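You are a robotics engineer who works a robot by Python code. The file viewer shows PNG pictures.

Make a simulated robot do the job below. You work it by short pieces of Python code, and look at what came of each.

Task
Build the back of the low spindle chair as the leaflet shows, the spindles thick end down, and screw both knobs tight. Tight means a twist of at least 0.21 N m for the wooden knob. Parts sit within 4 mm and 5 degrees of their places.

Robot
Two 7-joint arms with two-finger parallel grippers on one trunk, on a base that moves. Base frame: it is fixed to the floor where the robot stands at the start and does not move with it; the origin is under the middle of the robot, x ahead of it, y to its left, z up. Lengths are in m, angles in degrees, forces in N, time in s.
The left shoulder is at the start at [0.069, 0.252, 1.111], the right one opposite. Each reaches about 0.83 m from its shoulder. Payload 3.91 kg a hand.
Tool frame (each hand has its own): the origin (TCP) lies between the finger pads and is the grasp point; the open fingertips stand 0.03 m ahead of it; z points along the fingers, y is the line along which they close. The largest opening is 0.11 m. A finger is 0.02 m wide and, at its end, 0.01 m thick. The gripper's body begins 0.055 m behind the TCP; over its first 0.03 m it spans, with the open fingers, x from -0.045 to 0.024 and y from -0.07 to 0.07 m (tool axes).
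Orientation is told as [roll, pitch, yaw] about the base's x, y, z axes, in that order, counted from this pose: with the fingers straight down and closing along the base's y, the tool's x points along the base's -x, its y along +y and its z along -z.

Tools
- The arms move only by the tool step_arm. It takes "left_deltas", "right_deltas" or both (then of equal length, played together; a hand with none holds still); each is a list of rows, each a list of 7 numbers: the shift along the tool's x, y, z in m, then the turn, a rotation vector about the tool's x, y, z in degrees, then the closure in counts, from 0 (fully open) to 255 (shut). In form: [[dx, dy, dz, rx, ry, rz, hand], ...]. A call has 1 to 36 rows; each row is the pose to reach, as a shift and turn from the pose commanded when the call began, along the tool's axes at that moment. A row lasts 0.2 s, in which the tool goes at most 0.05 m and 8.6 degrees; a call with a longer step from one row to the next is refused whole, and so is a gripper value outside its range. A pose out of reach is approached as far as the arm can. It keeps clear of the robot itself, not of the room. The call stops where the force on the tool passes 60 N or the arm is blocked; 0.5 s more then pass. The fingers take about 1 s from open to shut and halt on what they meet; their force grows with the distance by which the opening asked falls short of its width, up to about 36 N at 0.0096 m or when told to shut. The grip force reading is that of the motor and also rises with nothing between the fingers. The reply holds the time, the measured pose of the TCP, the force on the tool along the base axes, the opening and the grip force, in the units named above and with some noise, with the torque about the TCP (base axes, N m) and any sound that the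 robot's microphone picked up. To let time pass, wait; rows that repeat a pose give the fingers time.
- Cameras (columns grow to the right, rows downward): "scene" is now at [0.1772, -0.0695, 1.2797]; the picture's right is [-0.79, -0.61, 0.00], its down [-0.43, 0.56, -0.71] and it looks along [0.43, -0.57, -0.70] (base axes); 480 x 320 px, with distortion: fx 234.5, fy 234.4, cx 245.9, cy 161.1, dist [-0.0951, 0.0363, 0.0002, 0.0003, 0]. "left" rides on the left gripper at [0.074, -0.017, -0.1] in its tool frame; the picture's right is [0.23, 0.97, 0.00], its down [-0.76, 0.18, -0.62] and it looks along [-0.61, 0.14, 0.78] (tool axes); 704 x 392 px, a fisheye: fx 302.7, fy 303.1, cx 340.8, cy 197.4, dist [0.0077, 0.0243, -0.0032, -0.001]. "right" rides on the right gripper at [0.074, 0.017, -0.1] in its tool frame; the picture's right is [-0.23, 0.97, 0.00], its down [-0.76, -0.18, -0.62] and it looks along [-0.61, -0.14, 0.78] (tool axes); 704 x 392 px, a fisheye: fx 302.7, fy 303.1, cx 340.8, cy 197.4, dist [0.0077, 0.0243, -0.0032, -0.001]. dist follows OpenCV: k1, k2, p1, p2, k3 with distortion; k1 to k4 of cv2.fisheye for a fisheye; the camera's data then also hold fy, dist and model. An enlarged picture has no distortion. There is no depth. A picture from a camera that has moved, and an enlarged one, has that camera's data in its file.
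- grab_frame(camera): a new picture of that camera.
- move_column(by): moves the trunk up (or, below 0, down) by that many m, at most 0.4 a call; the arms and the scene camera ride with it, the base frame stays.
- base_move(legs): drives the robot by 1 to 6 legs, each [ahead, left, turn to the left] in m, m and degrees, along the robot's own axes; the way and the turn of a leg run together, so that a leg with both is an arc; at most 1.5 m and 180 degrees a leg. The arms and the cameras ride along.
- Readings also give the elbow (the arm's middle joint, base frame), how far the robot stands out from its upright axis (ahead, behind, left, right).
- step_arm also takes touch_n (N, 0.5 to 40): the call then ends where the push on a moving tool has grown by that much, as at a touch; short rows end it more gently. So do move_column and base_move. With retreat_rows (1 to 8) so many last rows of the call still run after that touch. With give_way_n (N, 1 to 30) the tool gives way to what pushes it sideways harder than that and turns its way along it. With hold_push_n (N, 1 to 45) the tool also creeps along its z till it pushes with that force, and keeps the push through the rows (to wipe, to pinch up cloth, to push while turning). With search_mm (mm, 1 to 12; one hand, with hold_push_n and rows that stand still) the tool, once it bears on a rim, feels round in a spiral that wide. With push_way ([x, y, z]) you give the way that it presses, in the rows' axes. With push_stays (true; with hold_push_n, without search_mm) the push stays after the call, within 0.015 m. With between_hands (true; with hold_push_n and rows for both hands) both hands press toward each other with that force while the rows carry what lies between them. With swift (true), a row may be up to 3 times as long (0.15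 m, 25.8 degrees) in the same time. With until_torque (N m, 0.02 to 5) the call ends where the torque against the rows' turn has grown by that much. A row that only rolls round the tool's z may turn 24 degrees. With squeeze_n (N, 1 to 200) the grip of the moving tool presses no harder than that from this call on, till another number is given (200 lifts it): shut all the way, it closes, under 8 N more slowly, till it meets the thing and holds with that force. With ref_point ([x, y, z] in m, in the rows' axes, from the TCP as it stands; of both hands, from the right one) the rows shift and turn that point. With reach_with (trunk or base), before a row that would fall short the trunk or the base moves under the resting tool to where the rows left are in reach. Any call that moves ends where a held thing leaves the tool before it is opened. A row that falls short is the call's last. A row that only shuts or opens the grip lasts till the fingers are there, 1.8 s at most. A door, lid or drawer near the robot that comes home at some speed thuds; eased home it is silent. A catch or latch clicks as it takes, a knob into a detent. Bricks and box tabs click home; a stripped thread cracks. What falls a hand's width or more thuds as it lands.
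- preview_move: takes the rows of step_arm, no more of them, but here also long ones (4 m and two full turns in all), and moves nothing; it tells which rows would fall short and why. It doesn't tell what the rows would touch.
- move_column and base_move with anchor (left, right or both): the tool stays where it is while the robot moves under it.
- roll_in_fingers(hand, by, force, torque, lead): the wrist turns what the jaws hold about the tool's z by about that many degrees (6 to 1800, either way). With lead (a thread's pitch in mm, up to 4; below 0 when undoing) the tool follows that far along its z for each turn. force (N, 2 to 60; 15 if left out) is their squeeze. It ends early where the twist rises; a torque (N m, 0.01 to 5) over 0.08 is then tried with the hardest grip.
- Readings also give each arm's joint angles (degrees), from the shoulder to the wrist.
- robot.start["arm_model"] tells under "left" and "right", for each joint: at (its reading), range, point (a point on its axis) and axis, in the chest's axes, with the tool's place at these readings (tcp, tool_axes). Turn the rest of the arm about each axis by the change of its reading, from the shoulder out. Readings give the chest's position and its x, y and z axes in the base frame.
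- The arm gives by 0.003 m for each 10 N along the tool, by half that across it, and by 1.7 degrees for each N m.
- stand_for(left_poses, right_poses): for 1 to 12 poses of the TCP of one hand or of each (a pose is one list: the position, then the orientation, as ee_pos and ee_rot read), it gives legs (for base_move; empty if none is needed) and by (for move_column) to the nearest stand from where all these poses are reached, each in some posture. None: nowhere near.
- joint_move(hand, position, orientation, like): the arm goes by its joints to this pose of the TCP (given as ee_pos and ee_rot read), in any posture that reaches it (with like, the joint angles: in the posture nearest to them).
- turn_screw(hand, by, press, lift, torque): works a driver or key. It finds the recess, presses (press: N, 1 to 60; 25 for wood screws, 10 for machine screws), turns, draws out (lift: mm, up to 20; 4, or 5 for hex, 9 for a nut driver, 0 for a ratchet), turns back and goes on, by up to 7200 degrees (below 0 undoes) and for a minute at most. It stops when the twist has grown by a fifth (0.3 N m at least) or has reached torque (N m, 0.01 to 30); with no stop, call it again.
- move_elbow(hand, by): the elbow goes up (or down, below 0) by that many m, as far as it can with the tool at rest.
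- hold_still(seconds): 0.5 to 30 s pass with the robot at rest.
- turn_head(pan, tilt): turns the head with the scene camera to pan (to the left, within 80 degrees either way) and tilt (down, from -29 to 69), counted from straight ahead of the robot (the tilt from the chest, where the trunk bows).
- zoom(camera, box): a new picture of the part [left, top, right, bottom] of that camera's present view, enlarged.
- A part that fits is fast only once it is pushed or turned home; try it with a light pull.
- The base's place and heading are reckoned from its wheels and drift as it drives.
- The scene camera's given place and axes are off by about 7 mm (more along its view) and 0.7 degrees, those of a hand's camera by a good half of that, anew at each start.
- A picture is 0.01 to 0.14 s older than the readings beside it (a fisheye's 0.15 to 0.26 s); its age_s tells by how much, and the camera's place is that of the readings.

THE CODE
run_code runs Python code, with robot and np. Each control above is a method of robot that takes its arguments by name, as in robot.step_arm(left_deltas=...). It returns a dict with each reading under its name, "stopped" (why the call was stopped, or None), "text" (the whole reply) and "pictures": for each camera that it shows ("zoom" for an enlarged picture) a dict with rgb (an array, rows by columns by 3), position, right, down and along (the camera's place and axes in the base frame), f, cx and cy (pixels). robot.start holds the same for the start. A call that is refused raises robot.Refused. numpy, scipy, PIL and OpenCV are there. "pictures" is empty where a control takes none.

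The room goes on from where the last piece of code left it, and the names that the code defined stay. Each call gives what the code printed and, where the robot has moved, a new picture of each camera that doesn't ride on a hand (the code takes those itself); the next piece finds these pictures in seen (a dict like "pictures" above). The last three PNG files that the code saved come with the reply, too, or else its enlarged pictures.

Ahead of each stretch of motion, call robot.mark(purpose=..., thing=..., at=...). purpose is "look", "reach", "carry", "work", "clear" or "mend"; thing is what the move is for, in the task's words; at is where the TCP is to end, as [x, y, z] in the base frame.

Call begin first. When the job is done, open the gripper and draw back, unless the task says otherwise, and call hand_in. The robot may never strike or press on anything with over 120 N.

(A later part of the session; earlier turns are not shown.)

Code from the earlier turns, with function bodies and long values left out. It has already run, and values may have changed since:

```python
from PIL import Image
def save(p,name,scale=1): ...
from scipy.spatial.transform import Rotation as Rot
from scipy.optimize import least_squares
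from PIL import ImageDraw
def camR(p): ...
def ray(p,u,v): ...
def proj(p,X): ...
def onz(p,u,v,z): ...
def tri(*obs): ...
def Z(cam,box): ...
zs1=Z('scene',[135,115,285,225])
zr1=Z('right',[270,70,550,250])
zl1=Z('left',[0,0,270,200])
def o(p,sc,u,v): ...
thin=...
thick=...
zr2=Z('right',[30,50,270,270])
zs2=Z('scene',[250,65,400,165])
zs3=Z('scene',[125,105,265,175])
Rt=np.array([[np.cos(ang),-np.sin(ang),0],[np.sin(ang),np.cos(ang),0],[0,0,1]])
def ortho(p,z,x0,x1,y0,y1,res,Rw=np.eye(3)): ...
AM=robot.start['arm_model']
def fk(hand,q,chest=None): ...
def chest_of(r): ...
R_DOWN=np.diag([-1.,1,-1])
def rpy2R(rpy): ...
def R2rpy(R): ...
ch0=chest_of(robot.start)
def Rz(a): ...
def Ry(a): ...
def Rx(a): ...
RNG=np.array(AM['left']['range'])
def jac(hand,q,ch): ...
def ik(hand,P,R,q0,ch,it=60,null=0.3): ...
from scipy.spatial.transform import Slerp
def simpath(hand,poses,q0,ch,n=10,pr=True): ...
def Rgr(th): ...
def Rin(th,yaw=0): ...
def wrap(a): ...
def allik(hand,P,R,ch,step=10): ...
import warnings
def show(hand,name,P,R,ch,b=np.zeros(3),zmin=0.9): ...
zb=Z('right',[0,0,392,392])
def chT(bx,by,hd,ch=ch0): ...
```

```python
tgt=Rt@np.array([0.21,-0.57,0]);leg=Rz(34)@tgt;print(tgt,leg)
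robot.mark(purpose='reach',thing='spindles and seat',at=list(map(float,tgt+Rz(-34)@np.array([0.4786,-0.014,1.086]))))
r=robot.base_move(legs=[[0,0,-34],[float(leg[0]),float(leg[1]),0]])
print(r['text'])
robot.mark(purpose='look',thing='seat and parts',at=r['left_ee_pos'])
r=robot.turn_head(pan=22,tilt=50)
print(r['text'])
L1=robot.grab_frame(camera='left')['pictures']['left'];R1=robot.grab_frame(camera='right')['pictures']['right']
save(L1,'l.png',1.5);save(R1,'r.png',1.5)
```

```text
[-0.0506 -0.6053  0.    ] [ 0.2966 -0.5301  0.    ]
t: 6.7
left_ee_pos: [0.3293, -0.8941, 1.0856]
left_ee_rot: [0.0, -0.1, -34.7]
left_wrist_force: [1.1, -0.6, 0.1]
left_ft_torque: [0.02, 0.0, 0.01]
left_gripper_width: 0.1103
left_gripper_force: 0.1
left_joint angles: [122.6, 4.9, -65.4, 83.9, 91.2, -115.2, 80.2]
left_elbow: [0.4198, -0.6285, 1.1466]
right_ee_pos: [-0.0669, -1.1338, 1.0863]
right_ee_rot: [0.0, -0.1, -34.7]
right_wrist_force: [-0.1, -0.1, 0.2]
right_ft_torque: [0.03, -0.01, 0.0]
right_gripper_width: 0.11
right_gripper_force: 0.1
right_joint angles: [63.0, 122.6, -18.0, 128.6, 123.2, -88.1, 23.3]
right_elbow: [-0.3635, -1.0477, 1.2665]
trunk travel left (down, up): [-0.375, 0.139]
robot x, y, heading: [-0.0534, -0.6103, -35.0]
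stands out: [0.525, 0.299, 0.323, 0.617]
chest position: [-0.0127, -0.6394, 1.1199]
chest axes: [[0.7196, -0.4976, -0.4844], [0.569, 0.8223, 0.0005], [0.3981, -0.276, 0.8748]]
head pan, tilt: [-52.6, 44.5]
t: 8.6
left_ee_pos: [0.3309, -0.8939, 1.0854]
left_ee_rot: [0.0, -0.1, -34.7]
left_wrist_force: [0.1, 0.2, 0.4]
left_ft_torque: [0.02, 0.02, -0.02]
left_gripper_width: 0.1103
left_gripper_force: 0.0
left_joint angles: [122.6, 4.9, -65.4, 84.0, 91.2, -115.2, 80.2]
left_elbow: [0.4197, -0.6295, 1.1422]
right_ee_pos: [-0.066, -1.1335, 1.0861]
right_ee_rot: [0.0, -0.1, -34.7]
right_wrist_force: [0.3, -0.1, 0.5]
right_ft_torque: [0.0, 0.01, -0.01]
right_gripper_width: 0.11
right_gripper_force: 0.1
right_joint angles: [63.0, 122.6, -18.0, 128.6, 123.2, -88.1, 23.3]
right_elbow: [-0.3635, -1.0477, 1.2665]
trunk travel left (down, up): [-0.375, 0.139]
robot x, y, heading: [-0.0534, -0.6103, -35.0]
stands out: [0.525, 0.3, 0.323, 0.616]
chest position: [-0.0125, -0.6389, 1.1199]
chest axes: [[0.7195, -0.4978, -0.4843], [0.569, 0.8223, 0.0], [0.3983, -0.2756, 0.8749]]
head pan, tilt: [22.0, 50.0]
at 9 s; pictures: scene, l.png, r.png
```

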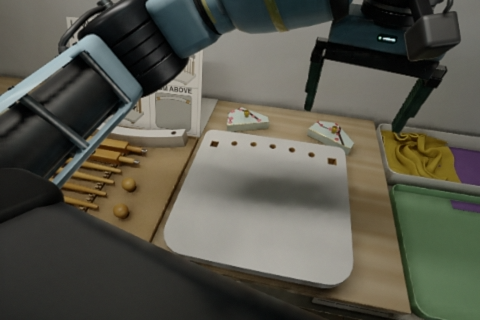

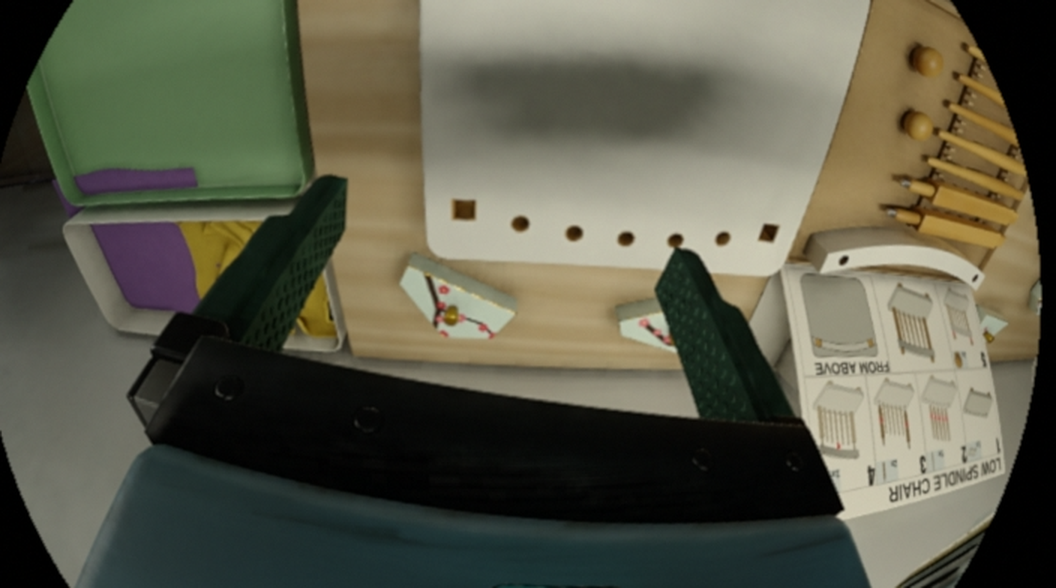

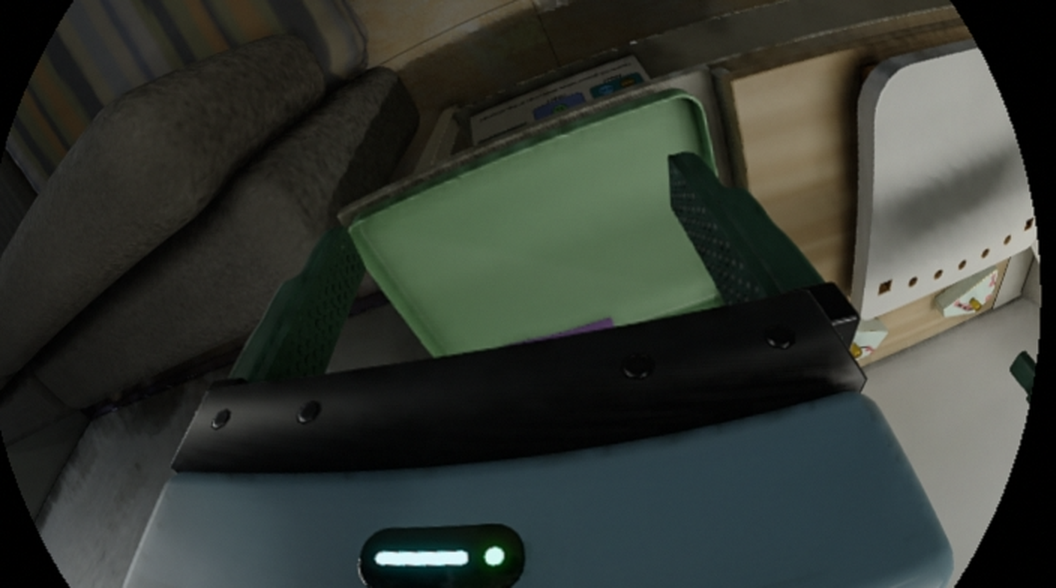

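```python
S1=seen['scene']
V={}
V['s1a']=Z('scene',[200,120,280,173]);V['s1b']=Z('scene',[265,125,345,178]);V['s1c']=Z('scene',[55,120,195,225])
V['l1a']=Z('left',[290,90,430,200]);V['l1b']=Z('left',[400,90,540,200]);V['l1c']=Z('left',[530,20,690,200])
V['r1a']=Z('right',[570,120,695,220])
def mont(ps,name,cols,scale=1):
    ims=[p['rgb'] if isinstance(p,dict) else p for p in ps];h=max(i.shape[0] for i in ims);w=max(i.shape[1] for i in ims)
    rows=(len(ims)+cols-1)//cols;M=np.zeros((rows*h,cols*w,3),np.uint8)
    for k,i in enumerate(ims): M[k//cols*h:k//cols*h+i.shape[0],k%cols*w:k%cols*w+i.shape[1]]=i
    save(M,name,scale)
mont([V['s1a'],V['s1b'],V['s1c']],'a.png',2,1.5);mont([V['l1a'],V['l1b'],V['l1c'],V['r1a']],'b.png',2)
for k,v in V.items(): print(k,v['f'],v['position'])
```

```text
s1a 1399.4 [ 0.1276 -0.6967  1.2715]
s1b 1375.4 [ 0.1276 -0.6967  1.2715]
s1c 676.0 [ 0.1276 -0.6967  1.2715]
l1a 1428.6 [ 0.2617 -0.8669  1.1868]
l1b 1163.8 [ 0.2617 -0.8669  1.1868]
l1c 326.0 [ 0.2617 -0.8669  1.1868]
r1a 164.1 [-0.1171 -1.0779  1.1846]
at 9 s; pictures: a.png, b.png
```

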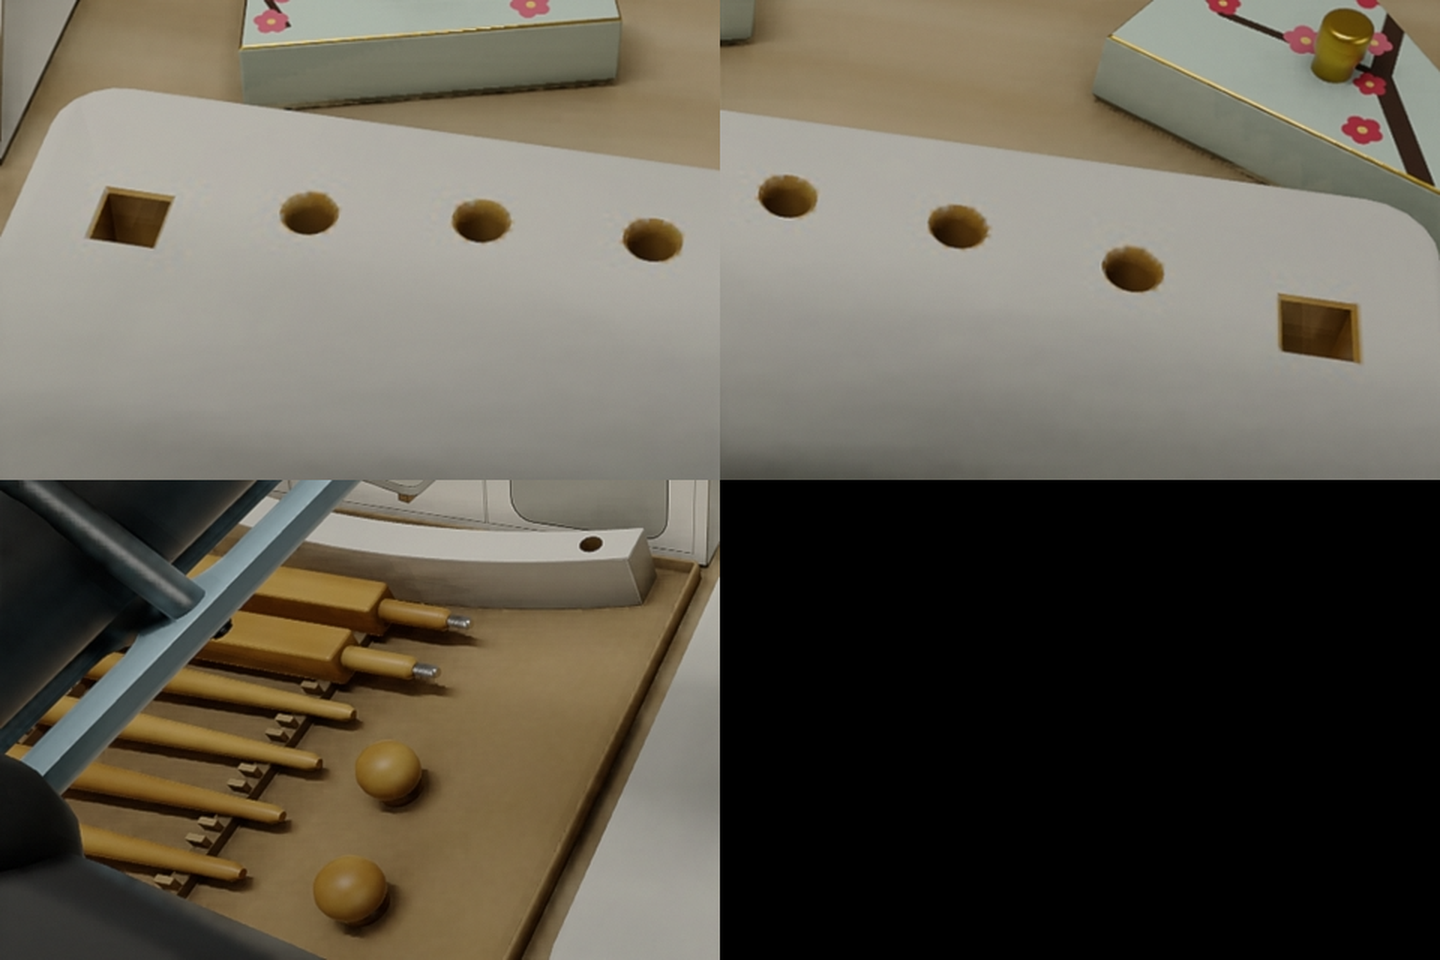

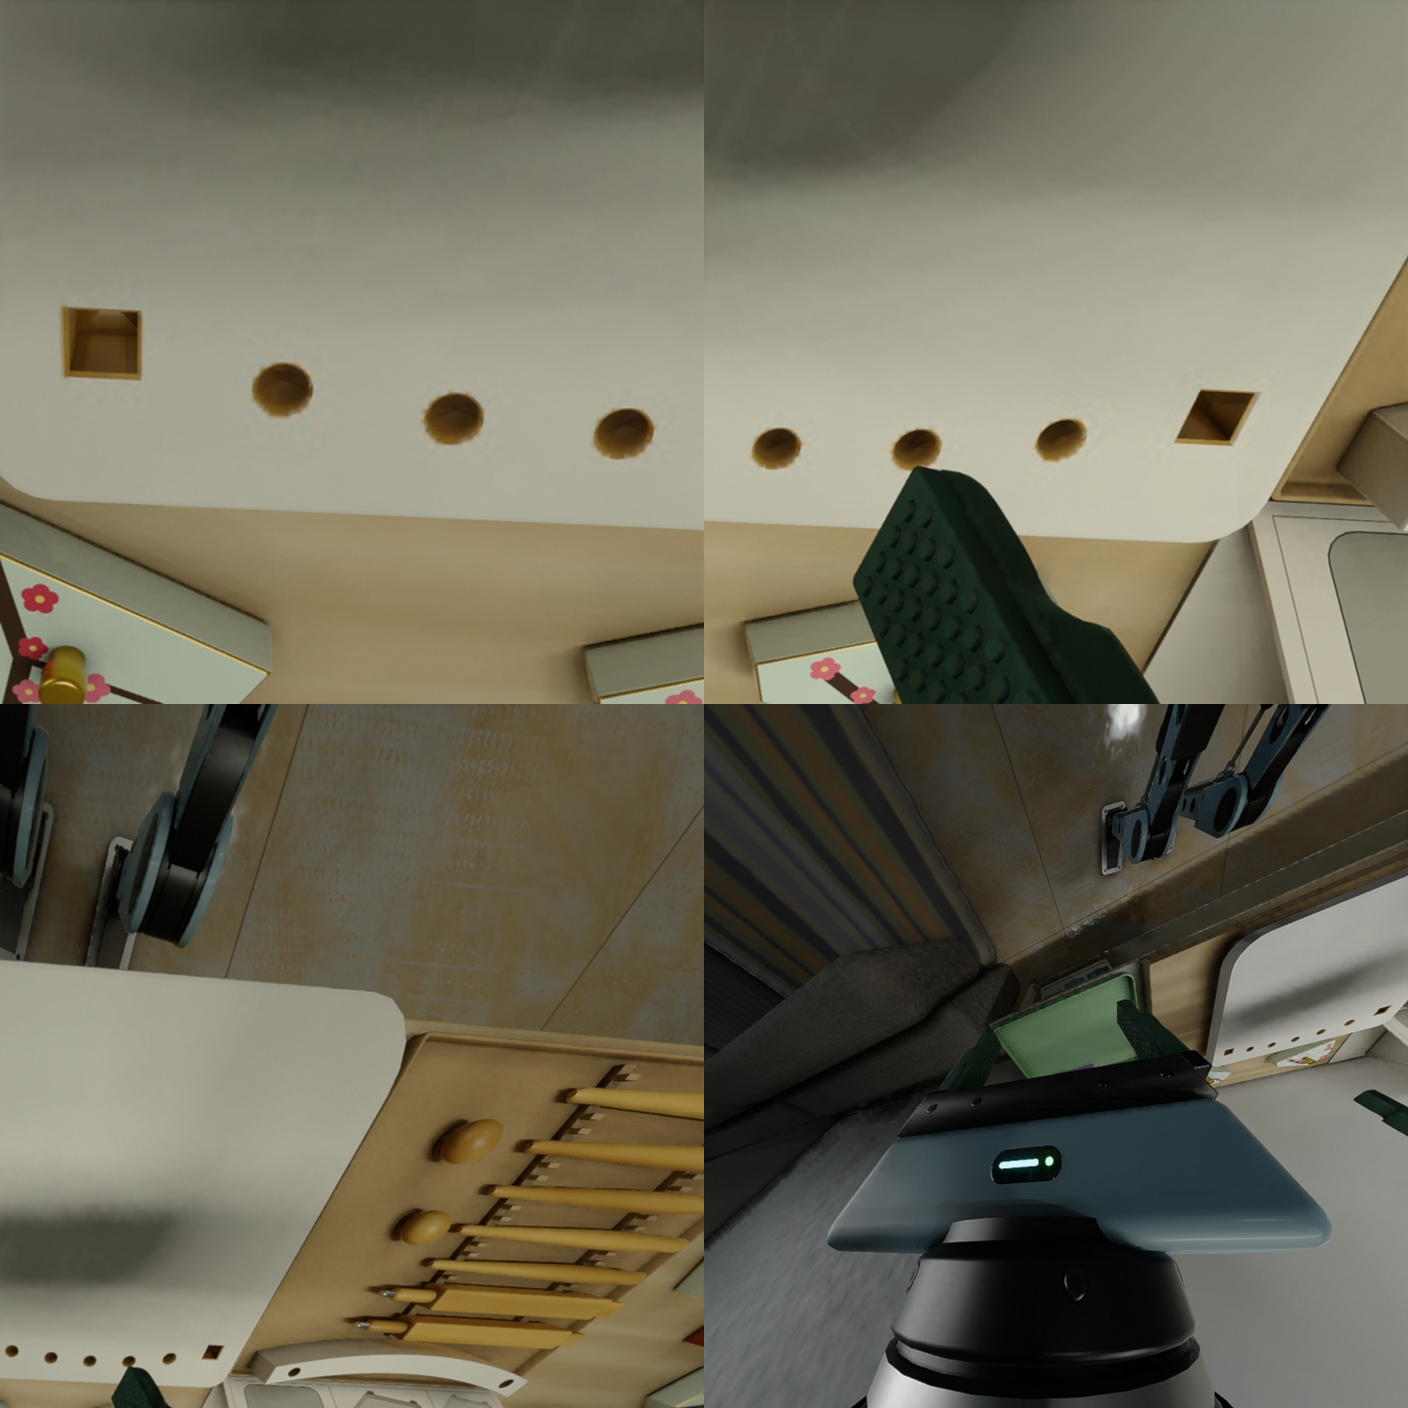

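```python
from scipy import ndimage as ndi
def blob(p,u,v,rad):
    im=p['rgb'].astype(float);H,W=im.shape[:2]
    x0,x1,y0,y1=max(0,int(u-rad)),min(W,int(u+rad)+1),max(0,int(v-rad)),min(H,int(v+rad)+1)
    b=im[y0:y1,x0:x1,2];bg=np.median(np.r_[b[0],b[-1],b[:,0],b[:,-1]]);lo=np.percentile(b,3)
    m=b<(bg+lo+ (bg-lo)*0.15)/2
    lab,n=ndi.label(m);k=lab[int(round(v))-y0,int(round(u))-x0]
    if k==0: k=np.argmax(np.bincount(lab.ravel())[1:])+1
    m=ndi.binary_fill_holes(lab==k);yy,xx=np.nonzero(m)
    return xx.mean()+x0,yy.mean()+y0,m.sum()
OBS=[]
def add(p,cam,g,name,u,v,sig=1.0): OBS.append(dict(p={k:x for k,x in p.items() if k!='rgb'},cam=cam,g=g,n=name,u=u,v=v,s=sig))
def addb(p,cam,g,name,u,v,rad,sig=0.7):
    a,b,n=blob(p,u,v,rad);add(p,cam,g,name,a,b,sig);print(name,round(a,1),round(b,1),n)
for n,(u,v) in zip(['pL','h1','h2','h3'],[(131,217),(310,213),(481,220),(653,240)]): addb(V['s1a'],'scene',1,n,u/1.5,v/1.5,36)
for n,(u,v) in zip(['h3','h4','h5','pR'],[(788,196),(958,226),(1133,269),(1320,328)]): addb(V['s1b'],'scene',1,n,(u-720)/1.5,v/1.5,36)
for n,(u,v) in zip(['pR','h5','h4','h3'],[(102,343),(283,389),(454,418),(624,433)]): addb(V['l1a'],'left',1,n,u,v,52)
for n,(u,v) in zip(['h3','h1','pL'],[(776,448),(1061,440),(1217,417)]): addb(V['l1b'],'left',1,n,u-704,v,50)
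for n,(u,v) in zip(['pR','h5','h4','h3'],[(676,963),(790,993),(893,1014),(990,1029)]): addb(zr2,'right',0,n,u/2,v/2,19 if n=='pR' else 12,0.5)
for n,(u,v) in zip(['pL','h1','h2','h5'],[(224,382),(313,336),(402,299),(688,224)]): addb(zs2,'scene',0,n,u/3,v/3,13 if n=='pL' else 10,0.5)
for n,(a,b,c) in zip(['t1','t2','t3','t4','t5','k1','k2','st1','st2'],thin):
    sg=1.0 if n[0]!='k' else 0.8
    add(zs1,'scene',0,n,*o(zs1,2.5,*a)[1:],sg);add(zr1,'right',0,n,*o(zr1,2,*b)[1:],sg);add(zl1,'left',0,n,*o(zl1,2,*c)[1:],sg*2)
for n,(a,c) in zip(['b1','b2','b3','b4','b5'],thick):
    add(zs1,'scene',0,n,*o(zs1,2.5,*a)[1:],1.5);add(zl1,'left',0,n,*o(zl1,2,*c)[1:],1.5)
add(zs3,'scene',0,'rL',*o(zs3,3,319,438)[1:],0.6);add(zs3,'scene',0,'rR',*o(zs3,3,1177,188)[1:],0.6)
add(zl1,'left',0,'rL',*o(zl1,2,849,1360)[1:],0.6);add(zl1,'left',0,'rR',*o(zl1,2,202,1063)[1:],0.8)
for n,(u,v) in dict(t1=(242,873),t2=(282,816),t3=(319,762),t4=(353,714),k1=(350,889),k2=(388,771),st1=(437,672),st2=(470,623),rR=(591,544)).items():
    add(V['s1c'],'scene',1,n,*o(None,1.5,u,v-480)[1:],1.0)
V['r1b']=Z('right',[580,165,630,200]);V['l1d']=Z('left',[550,100,650,200]);V['l1e']=Z('left',[590,20,670,110])
mont([V['r1b'],V['l1d'],V['l1e'],V['l1c']],'b.png',2)
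save(R1['rgb'][130:220,570:704],'a.png',8)
```

```text
pL 86.6 144.7 1617
h1 205.9 142.0 853
h2 320.5 147.1 869
h3 434.8 159.7 893
h3 44.7 130.7 862
h4 158.3 151.0 897
h5 274.9 179.6 944
pR 399.0 218.4 2064
pR 101.4 342.9 5409
h5 282.1 389.0 2523
h4 453.2 418.3 2424
h3 623.1 433.1 2364
h3 72.0 447.9 1570
h1 356.4 439.1 1558
pL 511.4 416.9 3085
pR 337.7 481.6 295
h5 394.6 496.3 135
h4 446.1 507.0 128
h3 494.8 514.6 122
pL 74.0 126.9 143
h1 104.1 111.7 71
h2 133.8 99.5 67
h5 229.2 74.3 63
at 9 s; pictures: b.png, a.png
```

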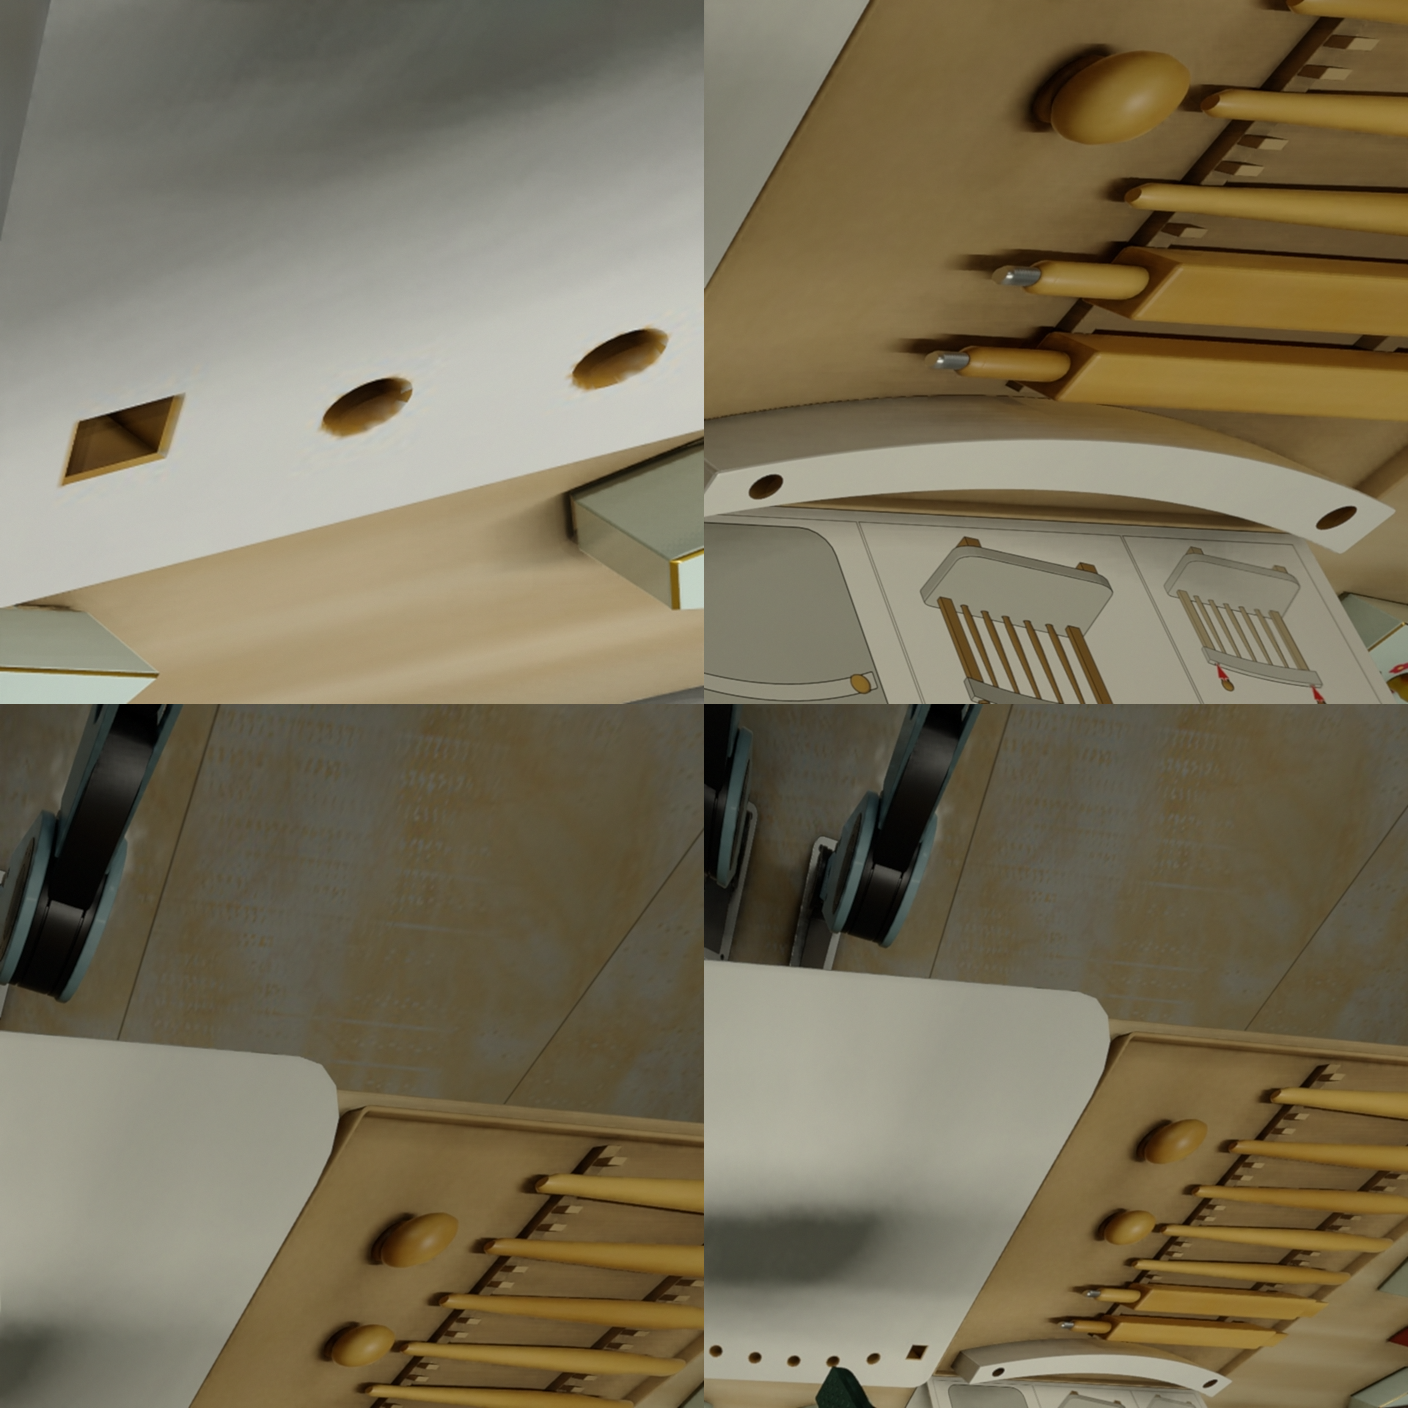

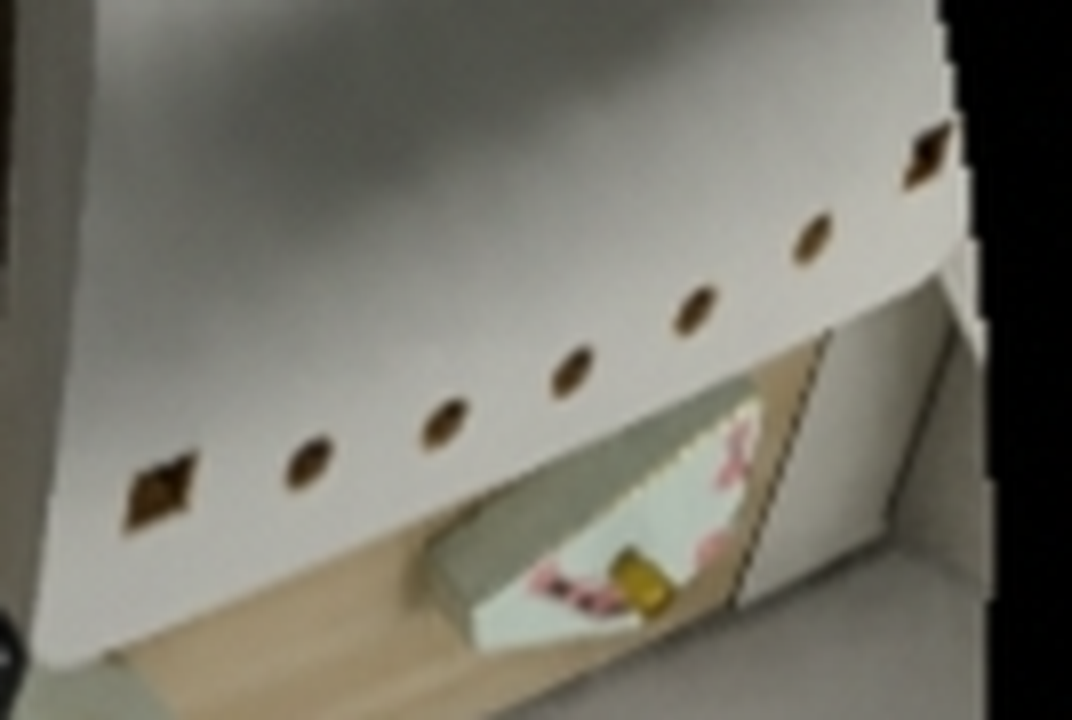

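```python
for n,(u,v) in zip(['pR','h5','h4'],[(122,439),(367,407),(619,359)]): addb(V['r1b'],'right',1,n,u,v,75,1.5)
for n,(u,v) in zip(['h3','h2','h1','pL'],[(572,371),(695,309),(812,238),(928,155)]):
    add(R1,'right',1,n,570+(u+.5)/8-.5,130+(v+.5)/8-.5,0.5)
for n,(u,v) in dict(k2=(1120,97),t4=(1211,103),t5=(1133,198),st1=(1001,277),st2=(933,361),rR=(766,486),rL=(1336,518)).items(): add(V['l1d'],'left',1,n,u-704,v,1.5 if n[0]!='r' else 0.8)
for n,(u,v) in dict(k1=(418,1239),t1=(541,1185),t2=(488,1248),t3=(444,1301),t4=(405,1349),t5=(370,1390)).items(): add(V['l1e'],'left',1,n,u,v-704,1.2)
CAMS=['scene','left','right'];PRI=dict(scene=(0.007,0.7),left=(0.004,0.4),right=(0.004,0.4))
CAL={c:np.zeros(6) for c in CAMS}
def corr(p,cam,cal=None):
    e=(CAL if cal is None else cal)[cam];Rc=camR(p).T
    R2=Rc@Rot.from_rotvec(e[3:]).as_matrix();q=dict(p)
    q['position']=np.array(p['position'])+Rc@e[:3];q['right'],q['down'],q['along']=R2.T
    return q
PTS={}
def BA(verbose=True,flat=True):
    global CAL,G0
    names=sorted({b['n'] for b in OBS if sum(c['n']==b['n'] for c in OBS)>1})
    obs=[b for b in OBS if b['n'] in names]
    X0=[PTS[n] if n in PTS else tri(*[(b['p'],b['u'],b['v']) for b in obs if b['n']==n])[0] for n in names]
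    pics={}
    for b in obs: pics.setdefault((b['cam'],b['g'],tuple(b['p']['position']),b['p']['f'],b['p']['cx'],b['p']['cy']),[]).append(b)
    hs=[names.index(n) for n in ['pL','h1','h2','h3','h4','h5','pR']]
    def un(x): return {c:x[6*i:6*i+6] for i,c in enumerate(CAMS)},x[18:21],x[21:].reshape(-1,3)
    def res(x,split=False):
        cal,g,X=un(x);out=[];lab=[]
        for key,bs in pics.items():
            P=np.array([X[names.index(b['n'])] for b in bs])
            if key[1]==0: P=(P-[0,-0.6,0])@Rz(np.degrees(g[2])).T+[g[0],g[1]-0.6,0]
            uv=proj(corr(bs[0]['p'],key[0],cal),P)
            e=(uv-np.array([[b['u'],b['v']] for b in bs]))/np.array([[b['s']] for b in bs]);out.append(e.ravel());lab+=[(key[0],key[1],b['n'],np.round(k,1)) for b,k in zip(bs,e)]
        if split: return lab
        for c in CAMS: out+=[cal[c][:3]/PRI[c][0],cal[c][3:]/np.radians(PRI[c][1])]
        out.append(g/[0.02,0.02,0.03])
        if flat: out.append((X[hs,2]-X[hs,2].mean())/0.0002)
        return np.concatenate(out)
    x0=np.r_[np.concatenate([CAL[c] for c in CAMS]),np.zeros(3),np.ravel(X0)]
    s=least_squares(res,x0,x_scale=0.001,loss='soft_l1',f_scale=1.5)
    CAL,G0,X=un(s.x);cov=np.linalg.inv(s.jac.T@s.jac);sd=np.sqrt(np.diag(cov))
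    for i,n in enumerate(names): PTS[n]=X[i]
    if verbose:
        print('cost',s.cost,len(s.fun),'G0',G0)
        for i,c in enumerate(CAMS): print(c,np.round(CAL[c][:3]*1000,1),np.round(np.degrees(CAL[c][3:]),2),'sd',np.round(sd[6*i:6*i+3]*1000,1),np.round(np.degrees(sd[6*i+3:6*i+6]),2))
        for i,n in enumerate(names): print(n,Rt.T@X[i],np.round(sd[21+3*i:24+3*i]*1000,1))
        print([l for l in res(s.x,True) if np.abs(l[3]).max()>2])
BA()
```

```text
pR 121.6 438.8 6329
h5 366.0 405.9 3253
h4 618.7 358.1 3472
cost 353.66812903020474 214 G0 [-0.0013  0.007  -0.0041]
scene [ 2.4  4.  -4.8] [-0.98 -0.34  0.29] sd [2.1 2.9 2.5] [0.13 0.23 0.2 ]
left [ 0.  -1.4  1.9] [-0.29 -0.11 -0.21] sd [1.6 3.  2.7] [0.21 0.17 0.2 ]
right [ 2.  10.7  1.9] [-0.2  -0.37  0.21] sd [3.3 3.7 2.7] [0.29 0.17 0.2 ]
b1 [0.5391 0.0527 0.8033] [5.1 5.7 6.1]
b2 [0.574  0.0531 0.8037] [5.6 5.7 6.4]
b3 [0.6063 0.053  0.8064] [6.1 5.8 6.7]
b4 [0.6407 0.0535 0.8072] [6.6 5.9 7. ]
b5 [0.6763 0.0536 0.8075] [7.3 6.  7.2]
h1 [ 0.7985 -0.4616  0.8377] [4.4 2.4 4.1]
h2 [ 0.8055 -0.5098  0.8377] [4.3 2.4 4.1]
h3 [ 0.8084 -0.5583  0.8377] [4.2 2.4 4.1]
h4 [ 0.8068 -0.6068  0.8378] [4.  2.6 4.1]
h5 [ 0.8008 -0.6553  0.8377] [3.9 2.7 4.1]
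k1 [ 0.5776 -0.2515  0.8023] [3.4 3.  4.4]
k2 [ 0.646  -0.2325  0.8023] [4.  3.1 4.4]
pL [ 0.7866 -0.4124  0.8377] [4.4 2.4 4.1]
pR [ 0.7899 -0.705   0.8378] [3.7 2.9 4.1]
rL [0.8122 0.0046 0.8286] [6.1 4.8 4.2]
rR [ 0.813  -0.2862  0.8281] [5.1 3.  4.2]
st1 [ 0.7152 -0.2254  0.804 ] [4.5 3.2 4.4]
st2 [ 0.7546 -0.2259  0.8039] [4.9 3.3 4.4]
t1 [ 0.5424 -0.1883  0.7954] [3.5 3.5 4.5]
t2 [ 0.5778 -0.188   0.7954] [3.7 3.5 4.5]
t3 [ 0.6125 -0.1879  0.7961] [4.  3.5 4.5]
t4 [ 0.6468 -0.1877  0.7962] [4.2 3.5 4.4]
t5 [ 0.6819 -0.1872  0.7961] [4.4 3.5 4.4]
[('scene', 1, 't1', array([-21.1,  38.5])), ('scene', 1, 't2', array([-19.4,  35. ])), ('scene', 1, 't3', array([-18.9,  33.2])), ('scene', 1, 't4', array([-18.1,  30.9])), ('scene', 1, 'k1', array([ 3.9, -2. ])), ('scene', 1, 'k2', array([ 3. , -1.1])), ('scene', 1, 'st1', array([ 3., -1.])), ('scene', 1, 'st2', array([ 2.5, -0.5]))]
at 9 s; pictures: none, as the robot has not moved
```

```python
for b in OBS:
    if b['cam']=='scene' and b['g']==1 and b['n'] in('t1','t2','t3','t4'): b['n']='t%d'%(int(b['n'][1])+1)
BA()
```

```text
cost 21.5457683618106 214 G0 [-0.0008  0.0054 -0.0049]
scene [-1.2  8.2 -3.1] [-0.69  0.03  0.32] sd [1.7 2.7 2.4] [0.11 0.2  0.19]
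left [-0.5 -1.4  1.9] [-0.06 -0.05 -0.23] sd [1.6 3.  2.6] [0.17 0.17 0.2 ]
right [1.4 9.4 0.5] [-0.22 -0.41  0.2 ] sd [3.2 3.6 2.6] [0.28 0.17 0.2 ]
b1 [0.5365 0.0532 0.8033] [5.  5.5 6. ]
b2 [0.5716 0.0535 0.8032] [5.4 5.6 6.3]
b3 [0.6041 0.0534 0.8054] [6.  5.6 6.7]
b4 [0.6389 0.0537 0.8056] [6.6 5.7 6.9]
b5 [0.6751 0.0538 0.8053] [7.3 5.9 7.3]
h1 [ 0.7966 -0.4623  0.8378] [4.2 2.3 4. ]
h2 [ 0.8036 -0.5104  0.8378] [4.2 2.4 4. ]
h3 [ 0.8065 -0.5587  0.8378] [4.  2.4 4. ]
h4 [ 0.8049 -0.6071  0.8378] [3.9 2.5 4. ]
h5 [ 0.7989 -0.6556  0.8378] [3.8 2.7 4. ]
k1 [ 0.5758 -0.2513  0.8018] [3.3 2.9 4.2]
k2 [ 0.6443 -0.2323  0.8017] [3.9 3.  4.2]
pL [ 0.7847 -0.4132  0.8378] [4.3 2.4 4. ]
pR [ 0.7881 -0.7052  0.8378] [3.6 2.8 4. ]
rL [0.8102 0.0049 0.8275] [6.  4.7 4. ]
rR [ 0.8116 -0.2861  0.827 ] [4.9 2.9 4. ]
st1 [ 0.7136 -0.2253  0.8032] [4.4 3.1 4.2]
st2 [ 0.7532 -0.2259  0.8031] [4.7 3.2 4.2]
t1 [ 0.5396 -0.1875  0.7947] [3.4 3.4 4.3]
t2 [ 0.575  -0.1871  0.7947] [3.6 3.4 4.3]
t3 [ 0.6097 -0.187   0.7953] [3.8 3.4 4.3]
t4 [ 0.6446 -0.187   0.7953] [4.1 3.4 4.3]
t5 [ 0.68   -0.1867  0.7953] [4.3 3.4 4.3]
[('left', 1, 'k1', array([0.4, 2.2]))]
at 9 s; pictures: none, as the robot has not moved
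```

```python
def corr0(p,cam):
    q=corr(p,cam);Rg=Rz(np.degrees(G0[2]))
    q['position']=Rg.T@(q['position']-[G0[0],G0[1]-0.6,0])+[0,-0.6,0]
    for k in('right','down','along'): q[k]=Rg.T@q[k]
    return q
def orthog(p,z,x0,x1,y0,y1,res,step=0.02,gain=1.0):
    a=ortho(p,z,x0,x1,y0,y1,res,Rt);a=np.clip(a.astype(float)*gain,0,255).astype(np.uint8);im=Image.fromarray(a);d=ImageDraw.Draw(im)
    for x in np.arange(np.ceil(x0/step)*step,x1,step):
        v=(x1-x)/res;d.line([0,v,12,v],fill=(0,255,255));d.text((14,v-5),f'{x:.3f}',fill=(0,255,255))
    for y in np.arange(np.ceil(y0/step)*step,y1,step):
        u=(y1-y)/res;d.line([u,0,u,12],fill=(0,255,255));d.text((u-15,14),f'{y:.3f}',fill=(0,255,255))
    return np.array(im)
save(orthog(corr0(zs1,'scene'),0.7955,0.5,0.8,-0.28,0.08,0.00025,gain=1.5),'a.png')
save(orthog(corr0(zl1,'left'),0.7955,0.5,0.8,-0.28,0.08,0.00025,gain=1.5),'b.png')
save(orthog(corr(V['l1a'],'left'),0.8378,0.76,0.84,-0.73,-0.54,0.000125,step=0.01),'c.png')
```

```text
at 9 s; pictures: a.png, b.png, c.png
```

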